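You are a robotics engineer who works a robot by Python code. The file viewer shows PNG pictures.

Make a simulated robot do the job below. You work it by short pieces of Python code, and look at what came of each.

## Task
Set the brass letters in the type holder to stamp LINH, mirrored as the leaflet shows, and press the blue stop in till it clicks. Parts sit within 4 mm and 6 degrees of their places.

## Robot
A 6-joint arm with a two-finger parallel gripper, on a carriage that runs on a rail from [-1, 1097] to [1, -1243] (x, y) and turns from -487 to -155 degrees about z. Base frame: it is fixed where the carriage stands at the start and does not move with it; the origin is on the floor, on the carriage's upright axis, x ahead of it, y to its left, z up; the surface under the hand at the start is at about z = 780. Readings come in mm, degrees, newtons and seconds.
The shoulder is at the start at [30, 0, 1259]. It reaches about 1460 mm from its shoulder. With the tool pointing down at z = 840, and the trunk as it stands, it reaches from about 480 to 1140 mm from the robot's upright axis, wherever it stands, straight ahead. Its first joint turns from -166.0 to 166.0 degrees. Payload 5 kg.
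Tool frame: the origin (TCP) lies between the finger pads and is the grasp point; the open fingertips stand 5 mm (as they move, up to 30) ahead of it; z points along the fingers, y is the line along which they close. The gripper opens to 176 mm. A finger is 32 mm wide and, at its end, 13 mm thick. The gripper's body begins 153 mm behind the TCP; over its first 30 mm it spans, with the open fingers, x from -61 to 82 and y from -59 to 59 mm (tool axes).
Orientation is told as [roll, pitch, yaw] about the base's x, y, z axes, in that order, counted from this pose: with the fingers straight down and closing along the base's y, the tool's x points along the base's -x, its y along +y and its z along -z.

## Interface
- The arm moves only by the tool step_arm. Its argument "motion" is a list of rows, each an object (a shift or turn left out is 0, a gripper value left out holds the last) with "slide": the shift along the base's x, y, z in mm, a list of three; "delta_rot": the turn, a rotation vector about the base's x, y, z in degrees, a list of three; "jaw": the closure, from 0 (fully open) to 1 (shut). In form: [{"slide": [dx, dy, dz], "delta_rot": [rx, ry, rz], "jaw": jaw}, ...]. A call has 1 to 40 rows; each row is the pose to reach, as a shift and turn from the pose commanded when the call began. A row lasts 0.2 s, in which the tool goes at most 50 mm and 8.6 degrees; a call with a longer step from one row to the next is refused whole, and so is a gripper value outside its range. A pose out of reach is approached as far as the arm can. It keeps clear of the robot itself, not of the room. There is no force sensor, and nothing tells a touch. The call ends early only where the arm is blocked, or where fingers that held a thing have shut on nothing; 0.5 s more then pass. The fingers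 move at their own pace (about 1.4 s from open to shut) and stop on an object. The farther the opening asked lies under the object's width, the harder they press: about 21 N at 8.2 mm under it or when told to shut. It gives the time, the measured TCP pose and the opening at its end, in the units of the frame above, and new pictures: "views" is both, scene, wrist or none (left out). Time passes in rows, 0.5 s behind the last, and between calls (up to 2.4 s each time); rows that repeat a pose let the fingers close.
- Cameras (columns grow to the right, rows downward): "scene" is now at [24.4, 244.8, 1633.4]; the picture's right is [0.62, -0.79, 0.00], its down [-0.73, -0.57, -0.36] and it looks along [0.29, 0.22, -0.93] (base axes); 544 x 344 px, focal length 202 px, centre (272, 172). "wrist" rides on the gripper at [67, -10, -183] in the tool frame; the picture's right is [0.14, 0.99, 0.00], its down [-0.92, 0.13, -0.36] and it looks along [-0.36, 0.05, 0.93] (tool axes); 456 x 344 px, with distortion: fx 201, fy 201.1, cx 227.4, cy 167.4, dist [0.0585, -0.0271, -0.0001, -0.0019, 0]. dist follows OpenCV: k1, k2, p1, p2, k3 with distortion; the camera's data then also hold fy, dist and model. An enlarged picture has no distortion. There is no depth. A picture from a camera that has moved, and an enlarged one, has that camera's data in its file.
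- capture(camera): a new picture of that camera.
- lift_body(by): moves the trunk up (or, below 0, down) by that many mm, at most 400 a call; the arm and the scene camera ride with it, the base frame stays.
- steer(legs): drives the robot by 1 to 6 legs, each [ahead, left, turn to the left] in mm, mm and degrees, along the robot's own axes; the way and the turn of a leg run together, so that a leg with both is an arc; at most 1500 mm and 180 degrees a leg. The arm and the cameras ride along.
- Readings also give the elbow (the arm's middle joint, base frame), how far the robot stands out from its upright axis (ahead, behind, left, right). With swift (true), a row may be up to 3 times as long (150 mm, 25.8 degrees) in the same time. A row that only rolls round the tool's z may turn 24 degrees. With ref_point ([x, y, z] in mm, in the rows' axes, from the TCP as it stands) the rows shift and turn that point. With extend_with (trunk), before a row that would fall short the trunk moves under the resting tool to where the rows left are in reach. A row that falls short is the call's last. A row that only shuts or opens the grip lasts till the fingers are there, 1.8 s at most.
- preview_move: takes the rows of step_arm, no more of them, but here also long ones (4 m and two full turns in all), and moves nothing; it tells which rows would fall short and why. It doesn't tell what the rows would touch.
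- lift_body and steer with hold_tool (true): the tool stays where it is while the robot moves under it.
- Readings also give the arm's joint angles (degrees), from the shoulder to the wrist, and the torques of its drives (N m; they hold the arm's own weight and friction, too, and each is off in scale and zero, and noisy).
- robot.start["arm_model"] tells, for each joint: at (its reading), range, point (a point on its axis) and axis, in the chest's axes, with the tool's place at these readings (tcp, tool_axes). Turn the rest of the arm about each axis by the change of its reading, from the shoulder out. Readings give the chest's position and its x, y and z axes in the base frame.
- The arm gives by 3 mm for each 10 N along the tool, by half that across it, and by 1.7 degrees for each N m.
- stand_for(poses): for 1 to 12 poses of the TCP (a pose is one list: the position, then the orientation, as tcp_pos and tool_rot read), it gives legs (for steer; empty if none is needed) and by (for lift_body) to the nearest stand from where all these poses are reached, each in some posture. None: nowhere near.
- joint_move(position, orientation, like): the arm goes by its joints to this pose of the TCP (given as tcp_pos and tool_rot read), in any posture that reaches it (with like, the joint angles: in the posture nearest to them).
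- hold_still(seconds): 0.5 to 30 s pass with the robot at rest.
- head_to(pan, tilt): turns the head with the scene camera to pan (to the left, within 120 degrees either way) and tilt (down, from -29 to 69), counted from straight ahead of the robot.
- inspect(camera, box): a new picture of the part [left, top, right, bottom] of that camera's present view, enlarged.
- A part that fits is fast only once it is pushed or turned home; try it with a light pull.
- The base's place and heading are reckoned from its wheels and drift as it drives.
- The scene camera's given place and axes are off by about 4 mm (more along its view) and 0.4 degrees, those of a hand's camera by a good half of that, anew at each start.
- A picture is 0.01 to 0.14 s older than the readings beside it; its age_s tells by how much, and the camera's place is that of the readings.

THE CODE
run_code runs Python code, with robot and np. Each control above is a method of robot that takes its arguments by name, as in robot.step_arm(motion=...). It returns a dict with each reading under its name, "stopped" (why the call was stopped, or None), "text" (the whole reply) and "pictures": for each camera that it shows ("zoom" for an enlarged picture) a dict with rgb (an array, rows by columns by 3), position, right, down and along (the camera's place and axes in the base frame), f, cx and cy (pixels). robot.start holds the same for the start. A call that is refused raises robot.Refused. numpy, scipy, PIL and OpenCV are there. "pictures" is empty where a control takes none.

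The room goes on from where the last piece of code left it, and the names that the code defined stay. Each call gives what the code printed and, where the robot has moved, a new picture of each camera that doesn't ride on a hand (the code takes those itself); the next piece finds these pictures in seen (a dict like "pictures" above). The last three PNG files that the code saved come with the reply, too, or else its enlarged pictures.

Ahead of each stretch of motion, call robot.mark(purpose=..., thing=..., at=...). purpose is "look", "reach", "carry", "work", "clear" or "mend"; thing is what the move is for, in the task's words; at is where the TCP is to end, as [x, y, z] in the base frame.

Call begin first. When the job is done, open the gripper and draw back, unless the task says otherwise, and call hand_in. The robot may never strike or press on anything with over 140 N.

Request:
begin()

```text
The code runs in /workdir/runs/start0.
t: 0.0
tcp_pos: [673.0, -126.5, 1082.9]
tool_rot: [0.1, 0.1, 0.0]
gripper_width: 176.5
joint angles: [11.1, 30.9, 0.0, 117.8, 0.0, 31.3, -11.1]
joint torques: [-0.77, -35.88, -4.06, -16.04, 0.02, 0.89, -0.06]
elbow: [394.8, -72.4, 1795.1]
trunk travel left (down, up): [-226.0, 124.0]
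robot x, y, heading: [-3.5, -0.9, 0.1]
stands out: [737.0, 247.0, 1327.0, 1473.0]
chest position: [0.8, -1.5, 1260.2]
chest axes: [[1.0, 0.0, 0.0], [0.0, 1.0, 0.0], [0.0, 0.0, 1.0]]
head pan, tilt: [38.0, 68.8]
at 0 s; pictures: scene
```

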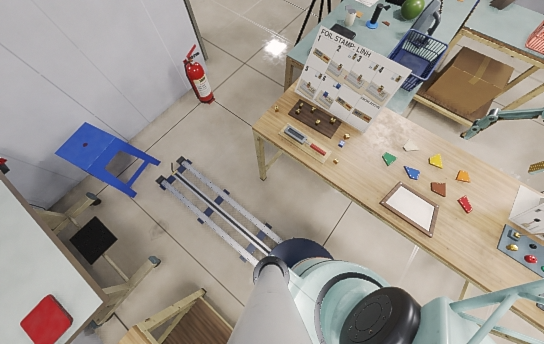

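```python
print(robot.start.keys())
for k,v in robot.start.items():
    if k not in('pictures','text'): print(k,v)
print({k:v for k,v in robot.start['pictures']['scene'].items() if k!='rgb'})
r=robot.inspect(camera='scene',box=[290,20,420,140])
r=robot.inspect(camera='scene',box=[265,90,365,170])
print(r['pictures']['zoom']['rgb'].shape)
```

```text
dict_keys(['stopped', 'text', 't', 'tcp_pos', 'tool_rot', 'gripper_width', 'joint angles', 'joint torques', 'elbow', 'trunk travel left (down, up)', 'robot x, y, heading', 'stands out', 'chest position', 'chest axes', 'head pan, tilt', 'pictures', 'arm_model'])
stopped None
t 0.0
tcp_pos [673.0, -126.5, 1082.9]
tool_rot [0.1, 0.1, 0.0]
gripper_width 176.5
joint angles [11.1, 30.9, 0.0, 117.8, 0.0, 31.3, -11.1]
joint torques [-0.77, -35.88, -4.06, -16.04, 0.02, 0.89, -0.06]
elbow [394.8, -72.4, 1795.1]
trunk travel left (down, up) [-226.0, 124.0]
robot x, y, heading [-3.5, -0.9, 0.1]
stands out [737.0, 247.0, 1327.0, 1473.0]
chest position [0.8, -1.5, 1260.2]
chest axes [[1.0, 0.0, 0.0], [0.0, 1.0, 0.0], [0.0, 0.0, 1.0]]
head pan, tilt [38.0, 68.8]
arm_model {'at': [11.14, 30.88, 0.0, 117.84, 0.0, 31.29, -11.14], 'range': [[-164.0, 164.0], [-84.0, 118.0], [0.0, 0.0], [2.0, 147.0], [-164.0, 164.0], [-115.0, 115.0], [-172.0, 172.0]], 'point': [[30.0, 0.0, -178.0], [30.0, 0.0, 0.0], [128.1, -19.3, 167.3], [395.0, -71.9, 534.4], [509.4, -94.4, 429.2], [672.4, -126.5, 155.8], [672.4, -126.5, 85.8]], 'axis': [[0.0, 0.0, -1.0], [0.1933, 0.9811, 0.0], [0.0, 0.0, 0.0], [0.1933, 0.9811, 0.0], [0.5095, -0.1004, -0.8546], [0.1932, 0.9812, 0.0], [-0.0001, 0.0, -1.0]], 'slides': [False, False, False, False, False, False, False], 'tcp': [672.4, -126.5, -177.2], 'tool_axes': [[-1.0, 0.0, 0.0001], [0.0, 1.0, 0.0], [-0.0001, 0.0, -1.0]]}
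{'position': array([  24.4,  244.8, 1633.4]), 'right': array([ 0.6163, -0.7875,  0.    ]), 'down': array([-0.734 , -0.5744, -0.3624]), 'along': array([ 0.2854,  0.2233, -0.932 ]), 'f': 201.6, 'cx': 272.0, 'cy': 172.0, 'age_s': 0.04}
(344, 544, 3)
at 0 s; pictures: 002_zoom.png, 003_zoom.png
```

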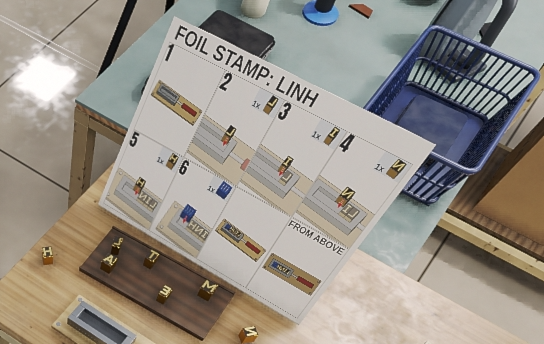

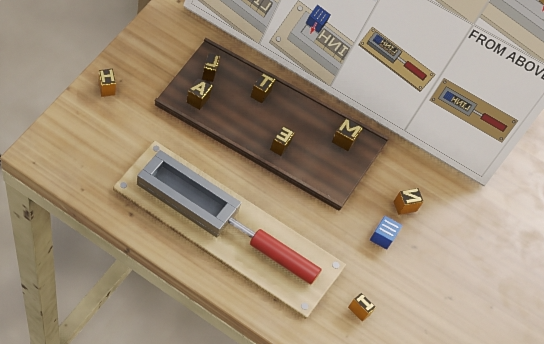

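```python
import cv2
from PIL import Image
def zoom(cam,box,name=None,scale=2):
    r=robot.inspect(camera=cam,box=box); p=r['pictures']['zoom']
    if name:
        im=Image.fromarray(p['rgb']); im=im.resize((im.width*scale,im.height*scale),Image.LANCZOS); im.save(name)
    return p
a=zoom('scene',[300,35,360,85],'a.png')
b=zoom('scene',[345,45,410,105],'b.png')
c=zoom('scene',[295,65,345,115],'c.png')
print({k:v for k,v in c.items() if k!='rgb'})
```

```text
{'position': array([  24.4,  244.8, 1633.4]), 'right': array([ 0.6163, -0.7875,  0.    ]), 'down': array([-0.734 , -0.5744, -0.3624]), 'along': array([ 0.2854,  0.2233, -0.932 ]), 'f': 1386.9, 'cx': -58.2, 'cy': 736.2, 'age_s': 0.04}
at 0 s; pictures: a.png, b.png, c.png
```

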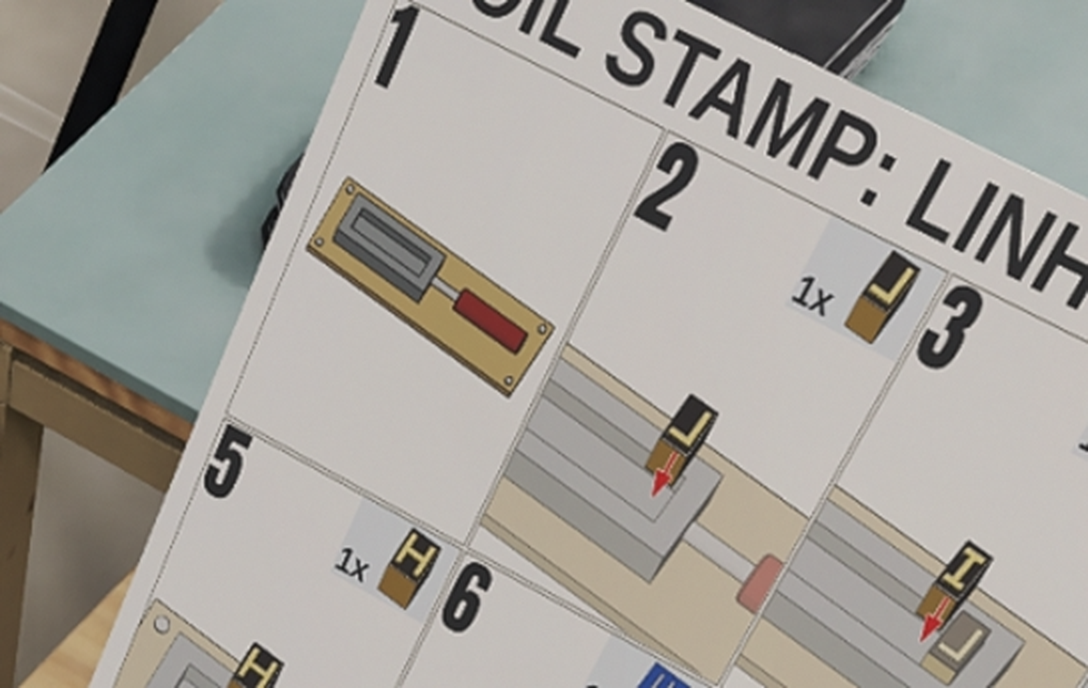

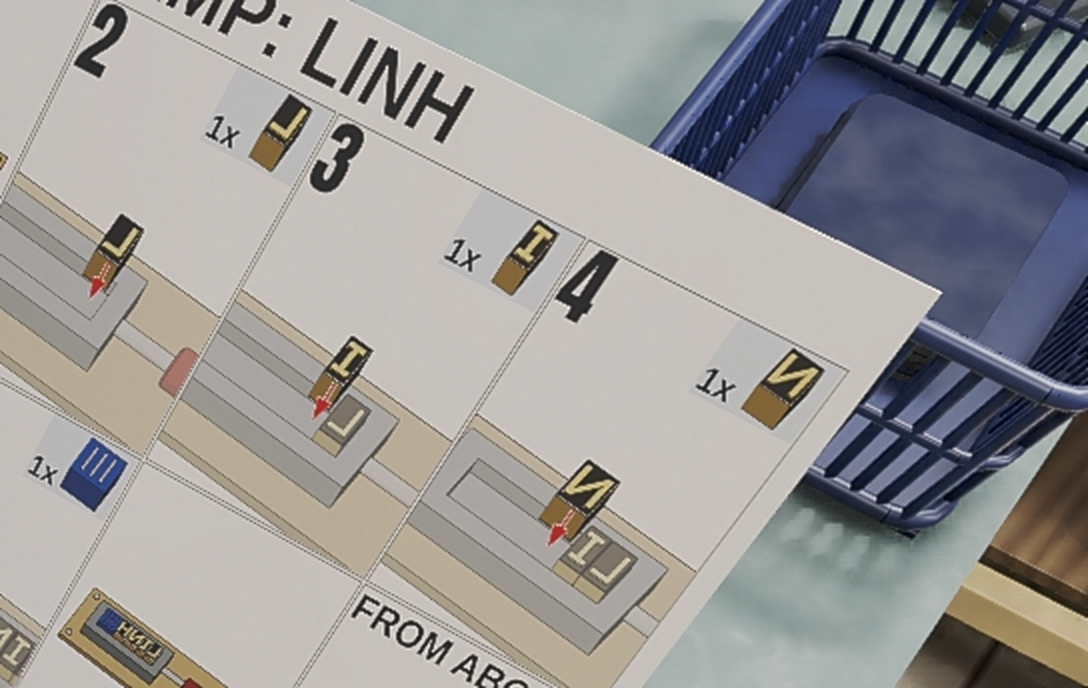

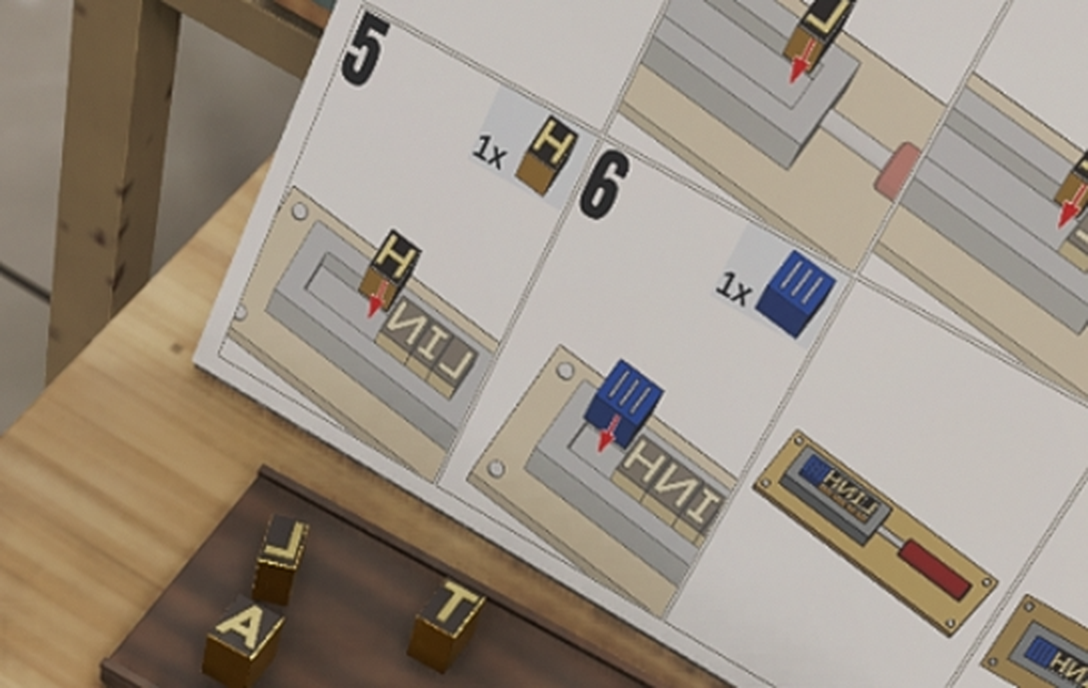

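```python
a=zoom('scene',[335,95,385,127],'a.png')
b=zoom('scene',[277,118,335,165],'b.png')
c=zoom('scene',[268,93,328,131],'c.png')
```

```text
at 0 s; pictures: a.png, b.png, c.png
```

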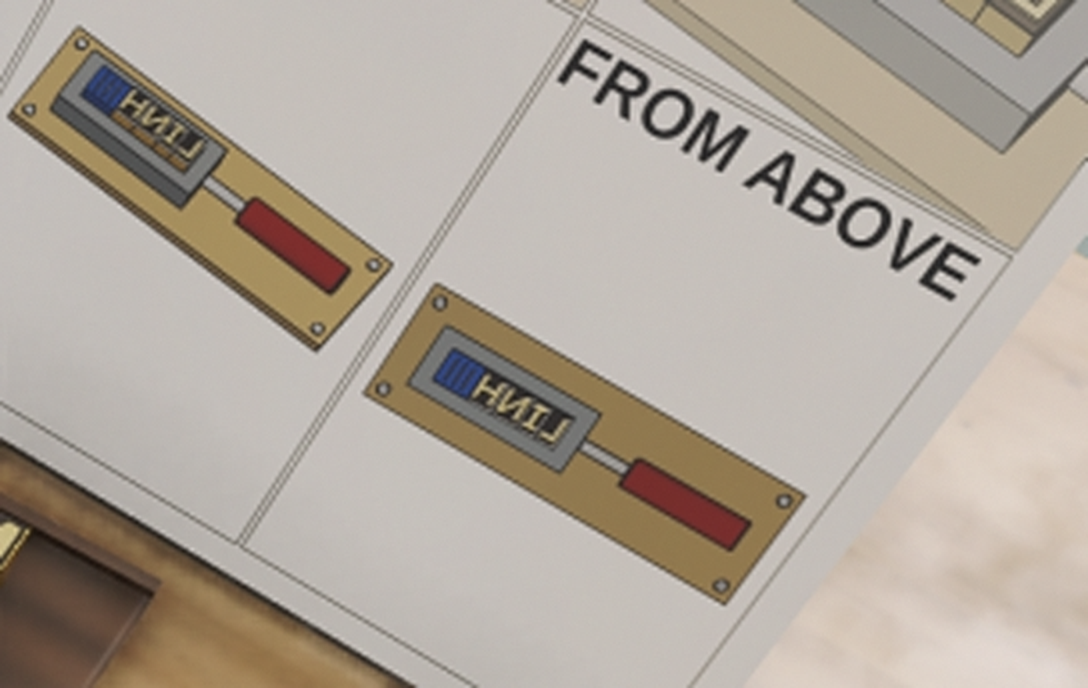

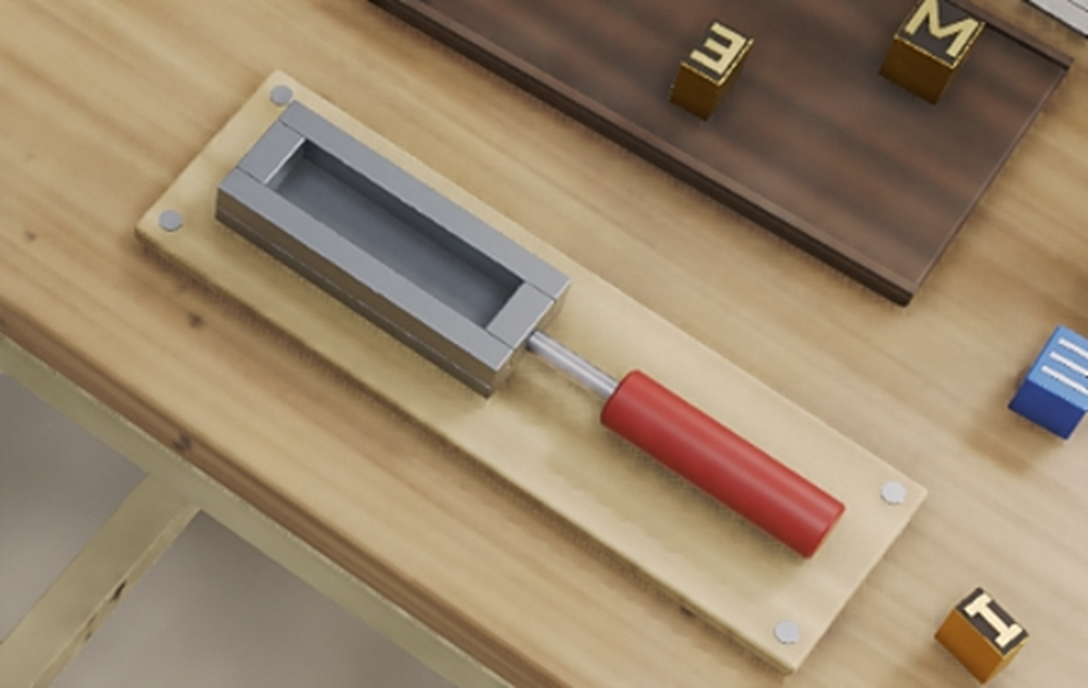

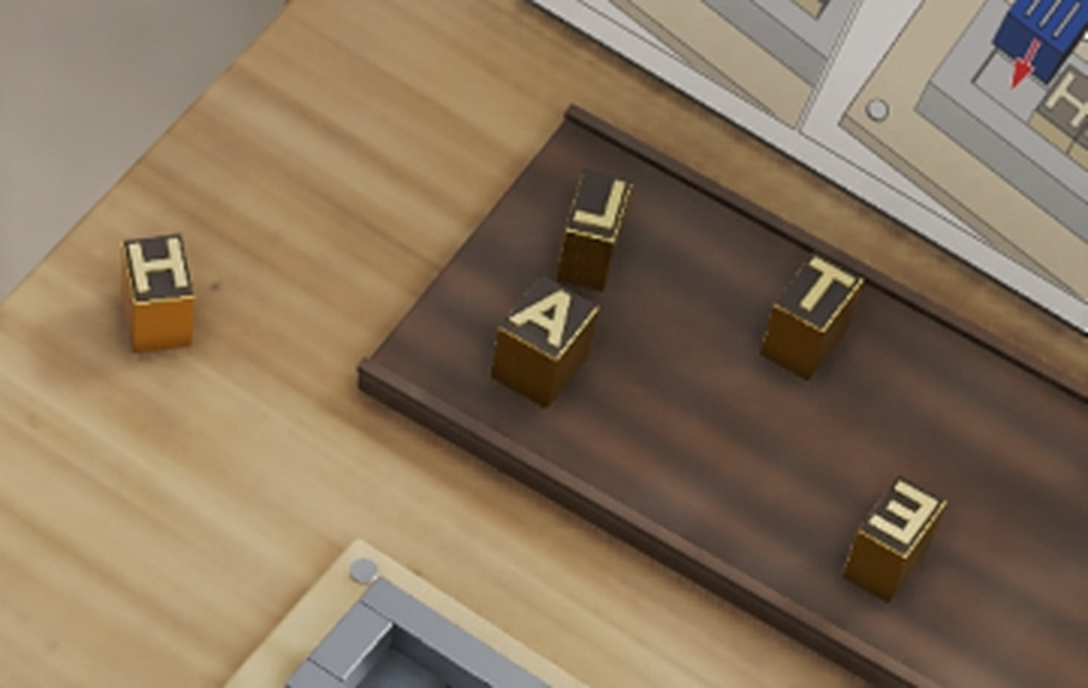

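```python
def ray(p,u,v):
    d=p['along']+p['right']*(u-p['cx'])/p['f']+p['down']*(v-p['cy'])/p.get('fy',p['f'])
    return d/np.linalg.norm(d)
def hit(p,u,v,z):
    d=ray(p,u,v); return p['position']+d*(z-p['position'][2])/d[2]
def proj(p,P):
    q=np.asarray(P,float)-p['position']
    x=q@p['right'];y=q@p['down'];z=q@p['along']
    x=x/z;y=y/z
    if p.get('dist') is not None:
        k1,k2,p1,p2,k3=p['dist']; r2=x*x+y*y; k=1+k1*r2+k2*r2**2+k3*r2**3
        x,y=x*k+2*p1*x*y+p2*(r2+2*x*x), y*k+p1*(r2+2*y*y)+2*p2*x*y
    return np.stack([p['cx']+p['f']*x,p['cy']+p.get('fy',p['f'])*y],-1)
def ortho(p,x0,x1,y0,y1,z,s=4,grid=50,name=None):
    # picture: up = +x, left = +y
    H=int((x1-x0)*s);W=int((y1-y0)*s)
    X=x1-(np.arange(H))/s;Y=y1-(np.arange(W))/s
    P=np.stack([np.repeat(X[:,None],W,1),np.repeat(Y[None],H,0),np.full((H,W),z)],-1)
    uv=proj(p,P).astype(np.float32)
    im=cv2.remap(p['rgb'],uv[...,0],uv[...,1],cv2.INTER_CUBIC)
    if grid:
        for x in np.arange(np.ceil(x0/grid)*grid,x1+1e-6,grid):
            r=int(round((x1-x)*s)); cv2.line(im,(0,r),(10,r),(255,0,0),1); cv2.putText(im,'%d'%x,(12,r+4),0,0.4,(255,0,0),1)
            for y in np.arange(np.ceil(y0/grid)*grid,y1+1e-6,grid):
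                c=int(round((y1-y)*s)); cv2.drawMarker(im,(c,r),(0,255,0),0,5)
        for y in np.arange(np.ceil(y0/grid)*grid,y1+1e-6,grid):
            c=int(round((y1-y)*s)); cv2.line(im,(c,0),(c,10),(255,0,0),1); cv2.putText(im,'%d'%y,(c-12,22),0,0.4,(255,0,0),1)
    if name: Image.fromarray(im).save(name)
    return im
S0=zoom('scene',[262,90,362,170])
ortho(S0,350,680,150,650,780,s=2,name='a.png')
SN=zoom('scene',[320,125,370,170],'b.png')
```

```text
at 0 s; pictures: a.png, b.png
```

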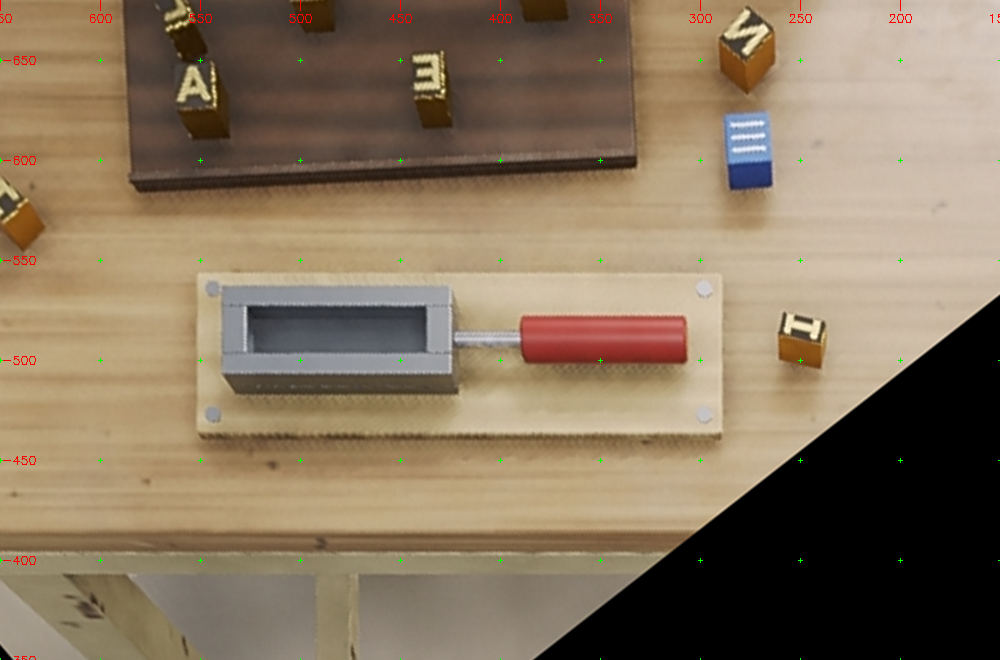

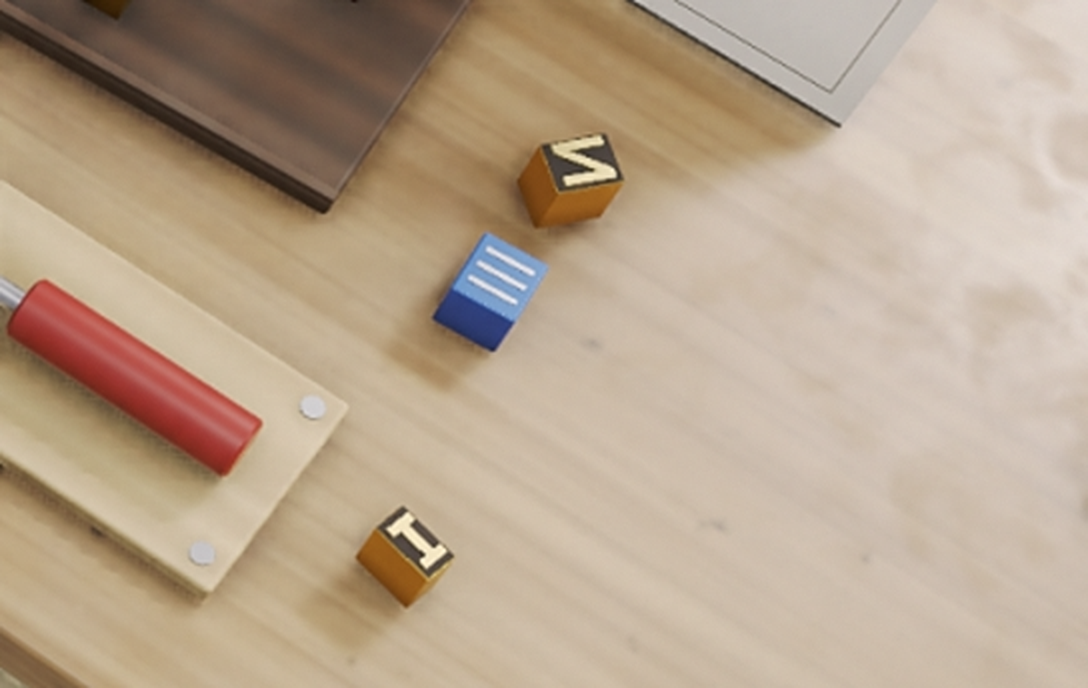

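```python
r=robot.capture(camera='wrist'); W0=r['pictures']['wrist']
print({k:v for k,v in W0.items() if k!='rgb'})
Image.fromarray(W0['rgb']).resize((912,688),Image.LANCZOS).save('a.png')
G=zoom('scene',[444,85,544,160],'b.png')
S1=zoom('scene',[250,20,420,170])
ortho(S1,400,900,150,750,780,s=1.6,name='c.png');
print(proj(robot.start['pictures']['scene'],[673,-126.5,1082.9]))
```

```text
{'position': array([ 604. , -136.4, 1264.2]), 'right': array([-1.391e-01,  9.903e-01,  7.000e-04]), 'down': array([0.9234, 0.1294, 0.3614]), 'along': array([ 0.3578,  0.0509, -0.9324]), 'f': 201.0, 'cx': 227.4, 'cy': 167.4, 'fy': 201.1, 'dist': array([ 0.0585, -0.0271, -0.0001, -0.0019,  0.    ]), 'model': 'radial', 'age_s': 0.047}
[498.78611894 151.26004688]
at 0 s; pictures: a.png, b.png, c.png
```

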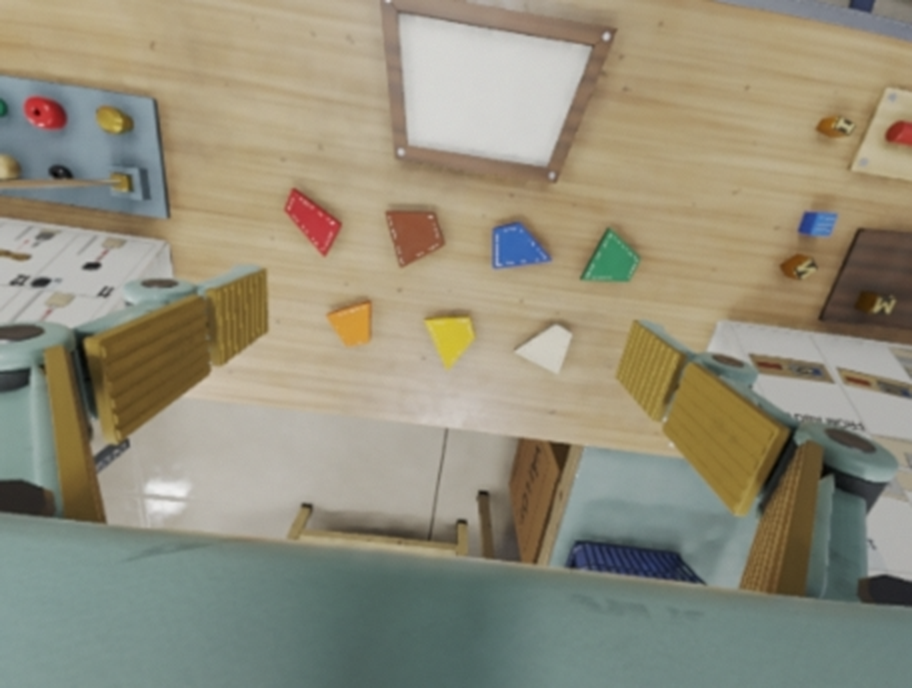

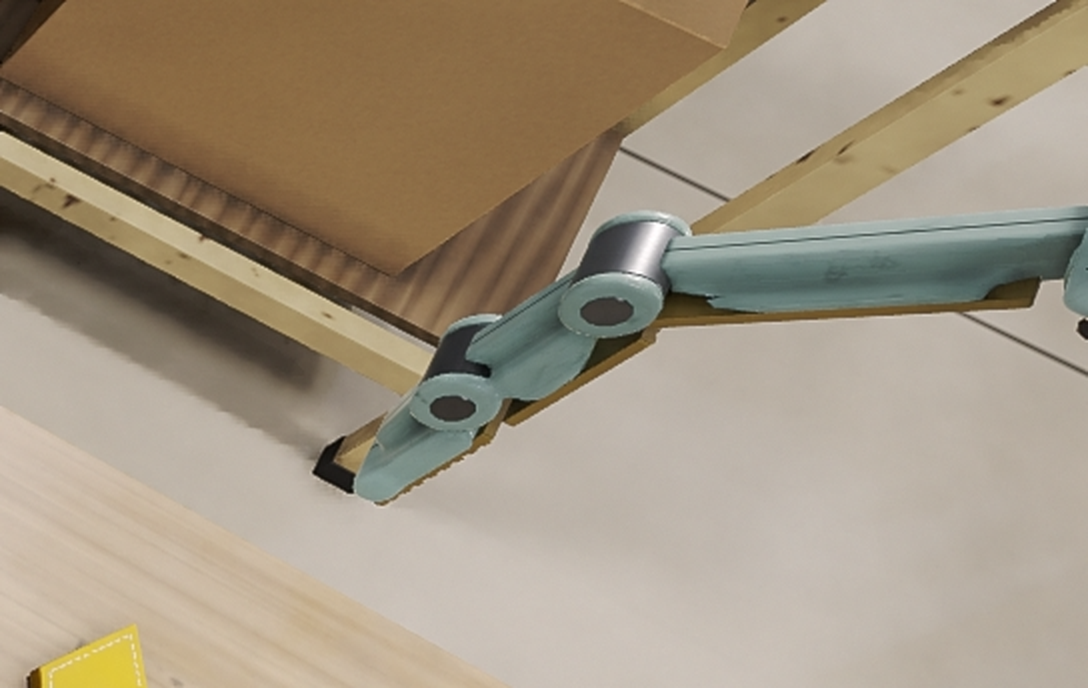

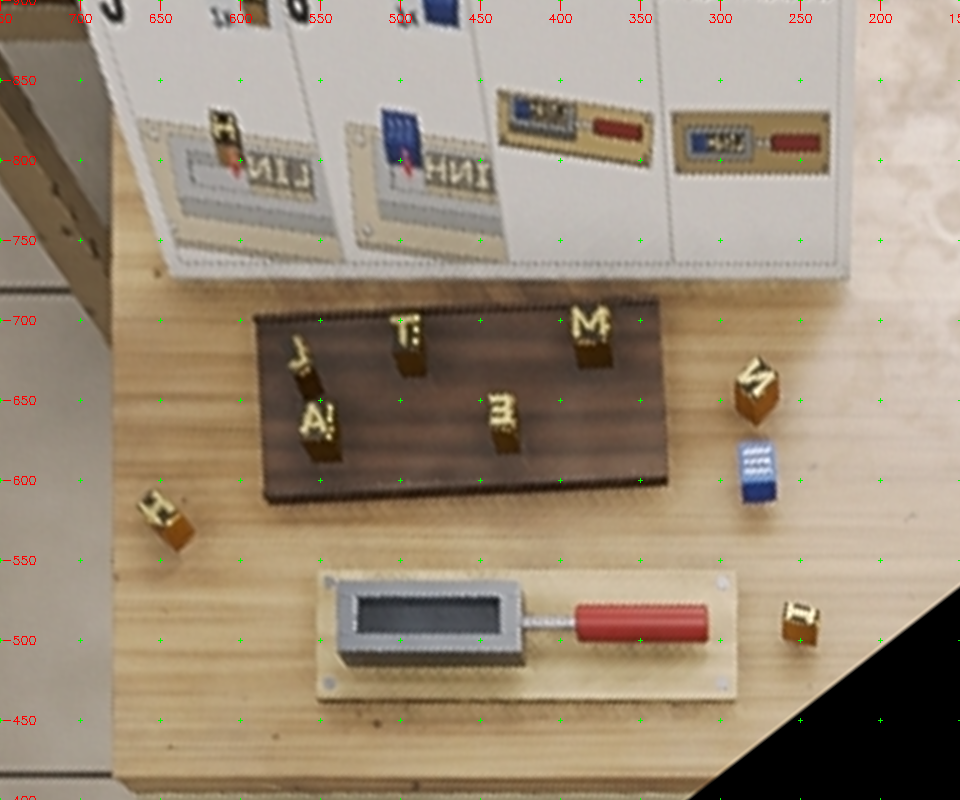

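```python
Z=zoom('scene',[290,20,420,140])
for (u,v) in [(176,17),(435,144),(99,203),(298,324)]:
    d=ray(Z,u,v); print((u,v),hit(Z,u,v,780).round(0), d.round(3))
# top corners: same x,z ; width 425
for z in range(980,1120,15):
    a=hit(Z,176,17,z);b=hit(Z,435,144,z); print(z,a.round(0),b.round(0),np.linalg.norm(a-b).round(0))
def zoom_at(cam,P,mag=6,base=None):
    if base is None: base=robot.capture(camera=cam)['pictures'][cam]
    u,v=proj(base,P); H,W=base['rgb'].shape[:2]
    w=W/mag;h=H/mag
    l=min(max(u-w/2,0),W-w);t=min(max(v-h/2,0),H-h)
    return zoom(cam,[float(l),float(t),float(l+w),float(t+h)])
def show(p,name,scale=2,crop=None):
    im=p['rgb'] if isinstance(p,dict) else p
    if crop: im=im[crop[1]:crop[3],crop[0]:crop[2]]
    Image.fromarray(im).resize((int(im.shape[1]*scale),int(im.shape[0]*scale)),Image.BICUBIC).save(name)
SL=zoom_at('scene',[645,550,800],mag=14); show(SL,'a.png'); print({k:v for k,v in SL.items() if k!='rgb'})
ortho(SL,590,710,490,610,809,s=7,grid=10,name='b.png');
SHo=zoom_at('scene',[495,475,800],mag=10); show(SHo,'c.png')
```

```text
(176, 17) [1259.  813.  780.] [ 0.769  0.354 -0.532]
(435, 144) [1259.  207.  780.] [ 0.822 -0.025 -0.569]
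(99, 203) [730. 642. 780.] [ 0.6    0.338 -0.725]
(298, 324) [726. 220. 780.] [ 0.635 -0.023 -0.772]
980 [970. 680. 980.] [969. 216. 980.] 464.0
995 [948. 670. 995.] [948. 217. 995.] 454.0
1010 [ 926.  660. 1010.] [ 926.  217. 1010.] 443.0
1025 [ 905.  650. 1025.] [ 904.  218. 1025.] 432.0
1040 [ 883.  640. 1040.] [ 883.  219. 1040.] 422.0
1055 [ 861.  630. 1055.] [ 861.  219. 1055.] 411.0
1070 [ 840.  620. 1070.] [ 839.  220. 1070.] 400.0
1085 [ 818.  610. 1085.] [ 818.  221. 1085.] 390.0
1100 [ 796.  600. 1100.] [ 796.  221. 1100.] 379.0
1115 [ 774.  590. 1115.] [ 774.  222. 1115.] 368.0
{'position': array([  24.4,  244.8, 1633.4]), 'right': array([ 0.6163, -0.7875,  0.    ]), 'down': array([-0.734 , -0.5744, -0.3624]), 'along': array([ 0.2854,  0.2233, -0.932 ]), 'f': 2819.2, 'cx': -120.3, 'cy': 1078.9, 'age_s': 0.04}
at 0 s; pictures: a.png, b.png, c.png
```

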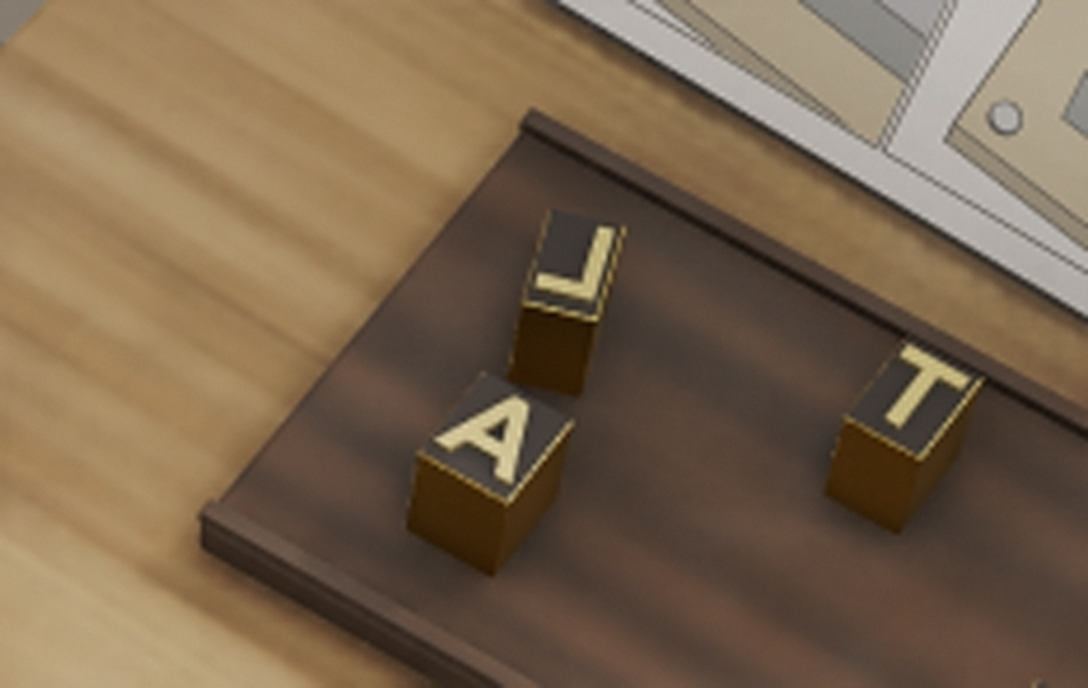

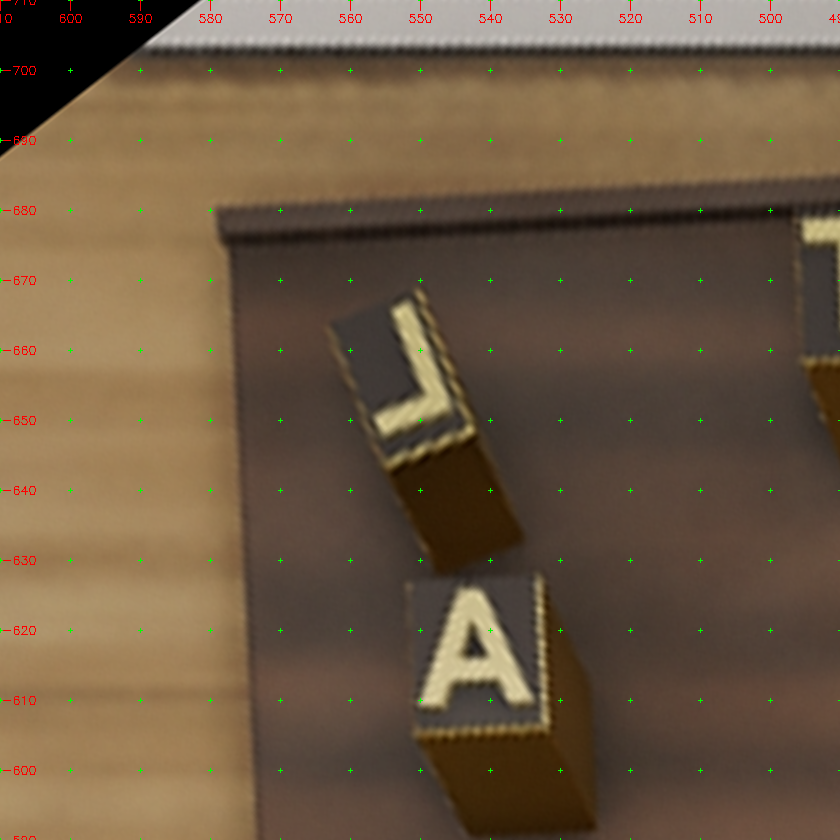

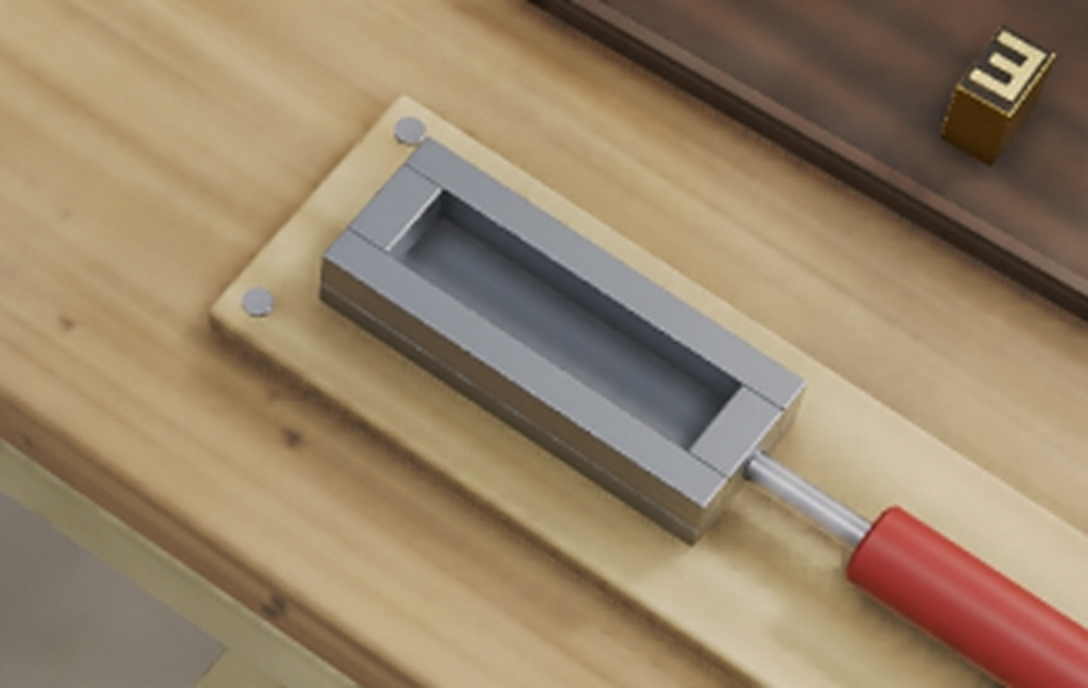

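```python
SHo=zoom_at('scene',[495,475,800],mag=10)
ortho(SHo,460,540,405,550,804,s=8,grid=10,name='a.png')
SNs=zoom_at('scene',[620,275,795],mag=14)
i1=ortho(SNs,560,670,245,305,801,s=8,grid=10)
SI=zoom_at('scene',[505,250,795],mag=14)
i2=ortho(SI,470,525,220,280,801,s=8,grid=10)
SH=zoom_at('scene',[570,640,795],mag=14)
i3=ortho(SH,540,595,610,670,801,s=8,grid=10)
Image.fromarray(np.hstack([i1,np.vstack([i2,i3])])).save('b.png')
W0a=zoom_at('wrist',[620,290,795],mag=6,base=W0)
W0b=zoom_at('wrist',[505,270,790],mag=6,base=W0)
show(np.vstack([W0a['rgb'],W0b['rgb']]),'c.png',1.5)
```

```text
at 0 s; pictures: a.png, b.png, c.png
```

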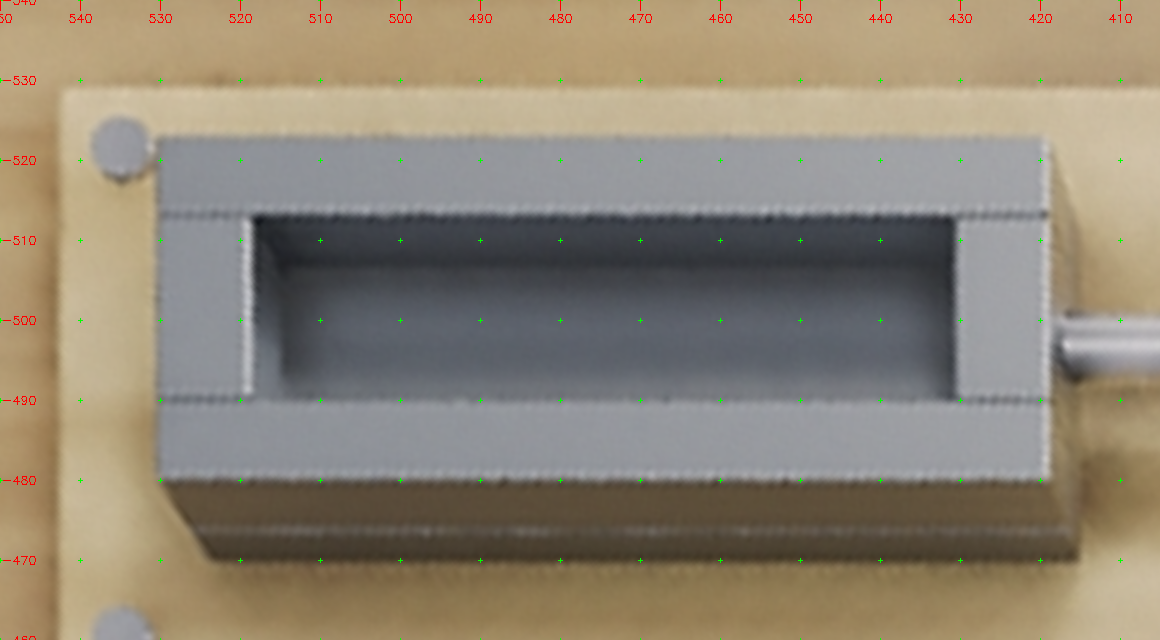

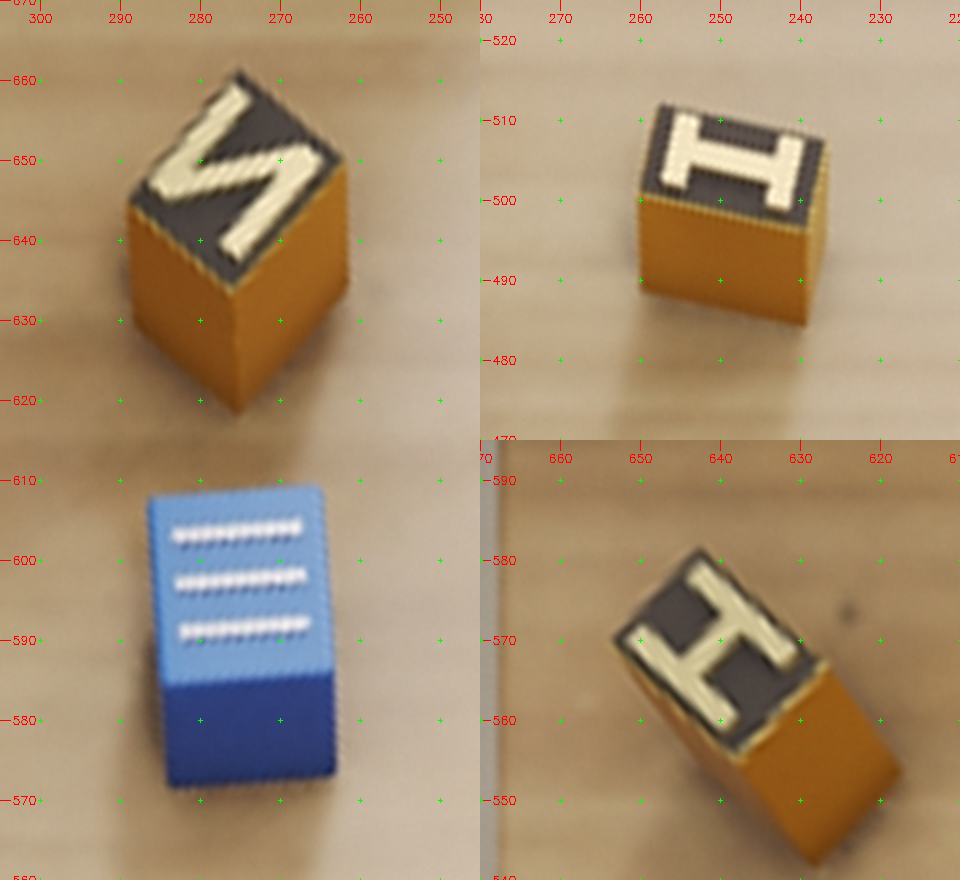

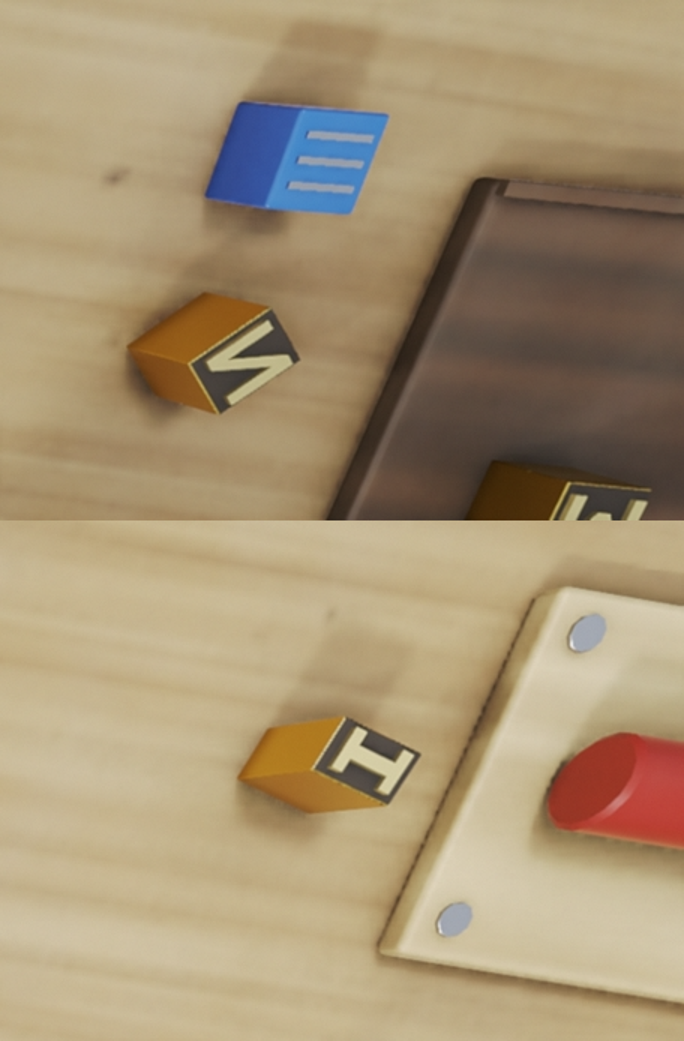

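```python
from scipy.spatial.transform import Rotation as Rot
from scipy.optimize import least_squares
from scipy import ndimage as ndi
R0=np.diag([-1.,1,-1])
def Rtool(rpy): return Rot.from_euler('xyz',rpy,degrees=True).as_matrix()@R0
cmd={'p':np.array([673.0,-126.5,1082.9]),'r':np.array([0.,0.,0.]),'jaw':0.0}
last=robot.start
def report(r):
    print('t',r['t'],'tcp',r['tcp_pos'],'rot',r['tool_rot'],'w',r['gripper_width'],'stopped',r['stopped'])
    print('  cmd',cmd['p'].round(2),cmd['r'].round(2),'err',(np.array(r['tcp_pos'])-cmd['p']).round(2))
    print('  q',r['joint angles'],'tau',r['joint torques'],'chest',r['chest position'])
def send(poses,views='none'):
    # poses: list of (pos, rpy, jaw or None), absolute
    global last
    Rc=Rot.from_euler('xyz',cmd['r'],degrees=True); rows=[]
    for p,r,j in poses:
        row={'slide':[float(x) for x in np.array(p)-cmd['p']],
             'delta_rot':[float(x) for x in (Rot.from_euler('xyz',r,degrees=True)*Rc.inv()).as_rotvec(degrees=True)]}
        if j is not None: row['jaw']=float(j)
        rows.append(row)
    res=robot.step_arm(motion=rows)
    cmd['p']=np.array(poses[-1][0],float);cmd['r']=np.array(poses[-1][1],float)
    js=[j for _,_,j in poses if j is not None]
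    if js: cmd['jaw']=js[-1]
    last=res; report(res)
    if res['stopped']: print('STOPPED',res['text'])
    return res
def plan(wps,v=220,w=40,a=450,blend=40):
    # wps: list of [x,y,z,yaw]; rounded corners, eased speed
    P=[np.r_[cmd['p'],cmd['r'][2]]]+[np.array(x,float) for x in wps]
    pts=[P[0]]
    def line(a_,b_): 
        for t in np.linspace(0,1,60)[1:]: pts.append(a_+(b_-a_)*t)
    cur=P[0]
    for i in range(1,len(P)-1):
        d0=np.linalg.norm((P[i]-P[i-1])[:3]);d1=np.linalg.norm((P[i+1]-P[i])[:3])
        A=P[i]+(P[i-1]-P[i])*min(blend/max(d0,1e-6),0.5);B=P[i]+(P[i+1]-P[i])*min(blend/max(d1,1e-6),0.5)
        line(cur,A)
        for t in np.linspace(0,1,40)[1:]: pts.append((1-t)**2*A+2*t*(1-t)*P[i]+t*t*B)
        cur=B
    line(cur,P[-1]); pts=np.array(pts)
    d=np.diff(pts,axis=0); ds=np.maximum(np.linalg.norm(d[:,:3],axis=1),np.abs(d[:,3])*v/w)+1e-9
    s=np.r_[0,np.cumsum(ds)];L=s[-1]
    vp=min(v,np.sqrt(L*a));ta=vp/a;T=L/vp+ta
    n=max(1,int(np.ceil(T/0.2)));out=[]
    for t in np.arange(1,n+1)*T/n:
        st=0.5*a*t*t if t<ta else (L-0.5*a*(T-t)**2 if t>T-ta else 0.5*a*ta*ta+vp*(t-ta))
        out.append([np.interp(st,s,pts[:,k]) for k in range(4)])
    return np.array(out)
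def rows_of(path,jaw=None,jaw_from=0):
    return [(q[:3],[cmd['r'][0],cmd['r'][1],q[3]],jaw if i>=jaw_from else None) for i,q in enumerate(path)]
def go(wps,jaw=None,jaw_from=0,**k): return send(rows_of(plan(wps,**k),jaw,jaw_from))
def J(wd): return 1-wd/176.
phi=np.radians(21.5); left=np.array([-np.sin(phi),np.cos(phi)])
tL=np.array([656,552.5])-3*left
path=plan([[tL[0],tL[1]-20,935,108],[tL[0],tL[1],880,111.5]])
print(len(path)); 
rows=[{'slide':[float(x) for x in q[:3]-cmd['p']],'delta_rot':[0,0,float(q[3])]} for q in path]
print(robot.preview_move(motion=rows)['text'])
print(robot.stand_for(poses=[[656,552,830,0,0,111.5],[501,437,830,0,0,90],[504,248,820,0,0,168],[568,640,820,0,0,130],[648,276,820,0,0,48],[597,275,820,0,0,4]])['text'])
```

```text
19
every row is in reach
legs: []
by: 0.0
at 0 s; pictures: scene
```

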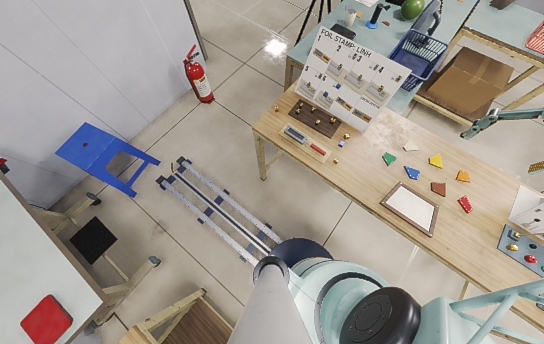

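```python
robot.mark(purpose='reach',thing='brass letter L',at=[657,550,832])
r=send(rows_of(path,J(31),2))
def wcap():
    p=robot.capture(camera='wrist')['pictures']['wrist']; return p
W1=wcap(); show(W1,'a.png'); print({k:v for k,v in W1.items() if k!='rgb'})
Sg=zoom_at('scene',[656,550,860],mag=6); show(Sg,'b.png'); print(Sg['position'])
Wg=zoom_at('wrist',[657,550,835],mag=3.5,base=W1); show(Wg,'c.png')
```

```text
t 4.3 tcp [657.2, 548.3, 877.5] rot [0.1, 0.4, 111.7] w 30.8 stopped None
  cmd [657.1  549.71 880.  ] [  0.    0.  111.5] err [ 0.1  -1.41 -2.5 ]
  q [-41.3, 55.0, 0.0, 94.7, -0.5, 30.4, -69.8] tau [-0.48, -53.04, -2.85, -15.47, -0.04, 0.92, -0.07] chest [0.8, -1.5, 1260.2]
{'position': array([ 690.2,  490.6, 1061.2]), 'right': array([-0.8707, -0.4918,  0.0026]), 'down': array([-0.4584,  0.8134,  0.3583]), 'along': array([-0.1784,  0.3108, -0.9336]), 'f': 201.0, 'cx': 227.4, 'cy': 167.4, 'fy': 201.1, 'dist': array([ 0.0585, -0.0271, -0.0001, -0.0019,  0.    ]), 'model': 'radial', 'age_s': 0.032}
[  24.4  244.8 1633.5]
at 4 s; pictures: scene, a.png, b.png, c.png
```

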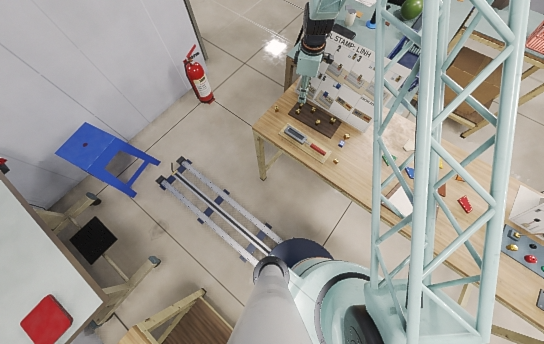

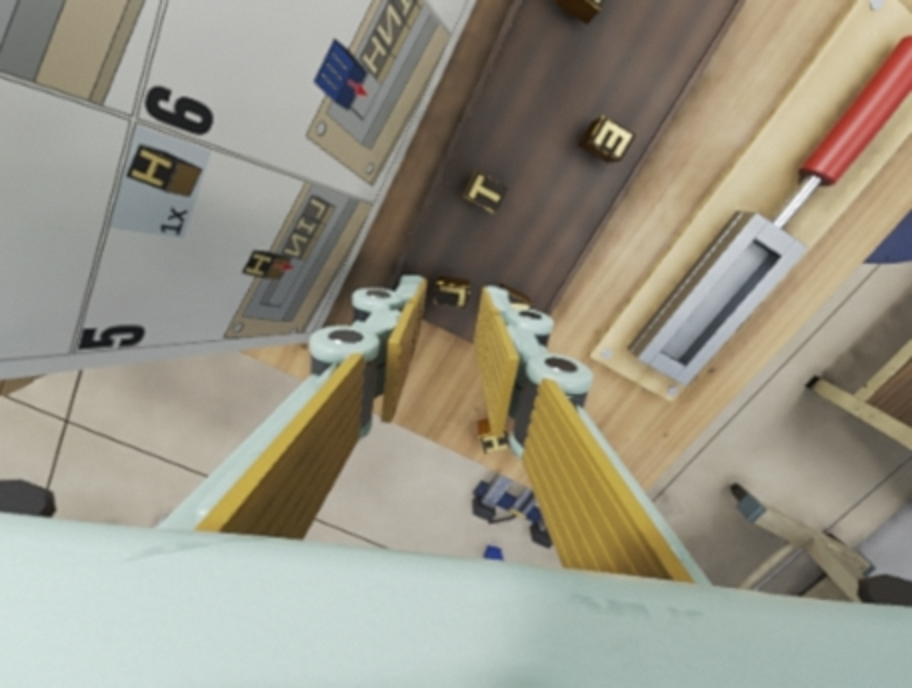

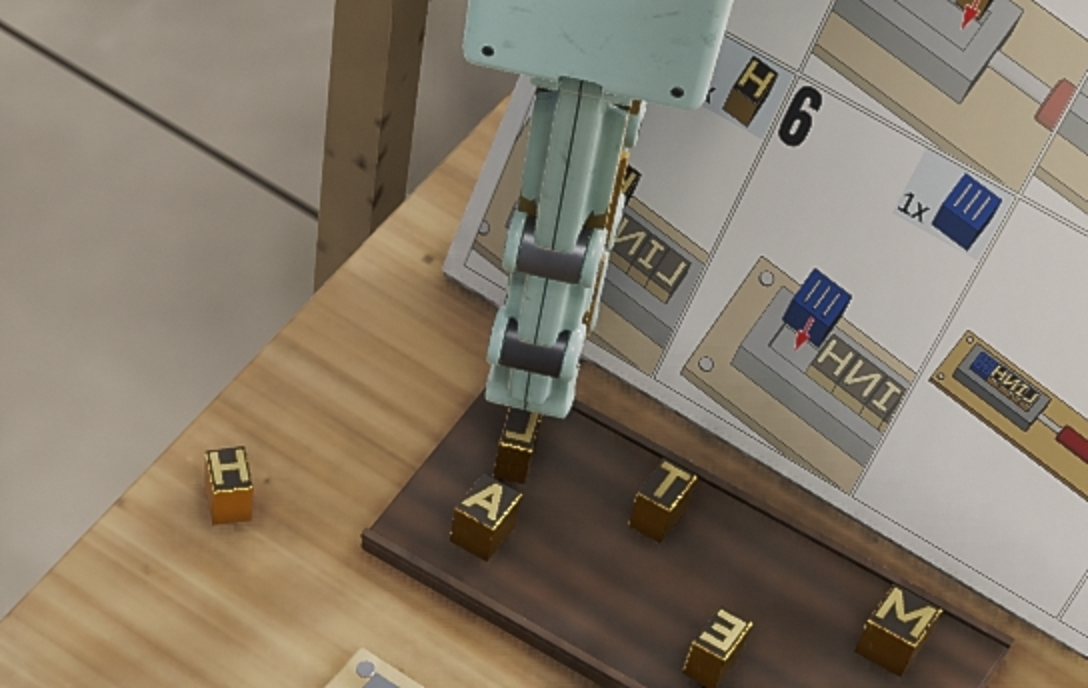

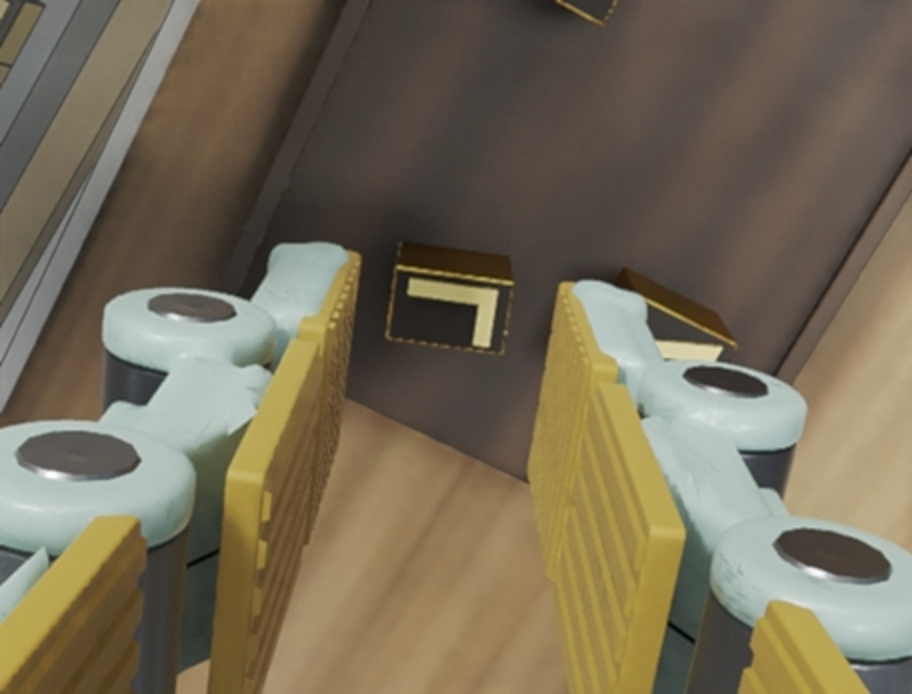

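```python
r=robot.capture(camera='wrist'); print(r['text']); print(r.keys())
W1=r['pictures']['wrist']; print({k:v for k,v in W1.items() if k!='rgb'})
W1L=zoom_at('wrist',[657,552,828],mag=6,base=W1); show(W1L,'a.png',2.5)
W1Ho=zoom_at('wrist',[501,478,800],mag=3.2,base=W1); show(W1Ho,'b.png',2.5)
W1Hoa=zoom_at('wrist',[501,440,800],mag=6,base=W1)
W1Hob=zoom_at('wrist',[501,515,800],mag=6,base=W1)
W1T=zoom_at('wrist',[670,488,805],mag=6,base=W1)
W1E=zoom_at('wrist',[622,430,805],mag=6,base=W1)
W1H=zoom_at('wrist',[568,640,795],mag=6,base=W1)
show(np.vstack([np.hstack([W1T['rgb'],W1E['rgb']]),np.hstack([W1H['rgb'],W1Hoa['rgb']])]),'c.png',1.3)
S1g=zoom_at('scene',[650,548,850],mag=12)
```

```text
taken
dict_keys(['stopped', 'text', 'taken', 'pictures'])
{'position': array([ 690.2,  490.6, 1061.2]), 'right': array([-0.8707, -0.4918,  0.0026]), 'down': array([-0.4584,  0.8134,  0.3583]), 'along': array([-0.1784,  0.3108, -0.9336]), 'f': 201.0, 'cx': 227.4, 'cy': 167.4, 'fy': 201.1, 'dist': array([ 0.0585, -0.0271, -0.0001, -0.0019,  0.    ]), 'model': 'radial', 'age_s': 0.032}
at 4 s; pictures: a.png, b.png, c.png
```

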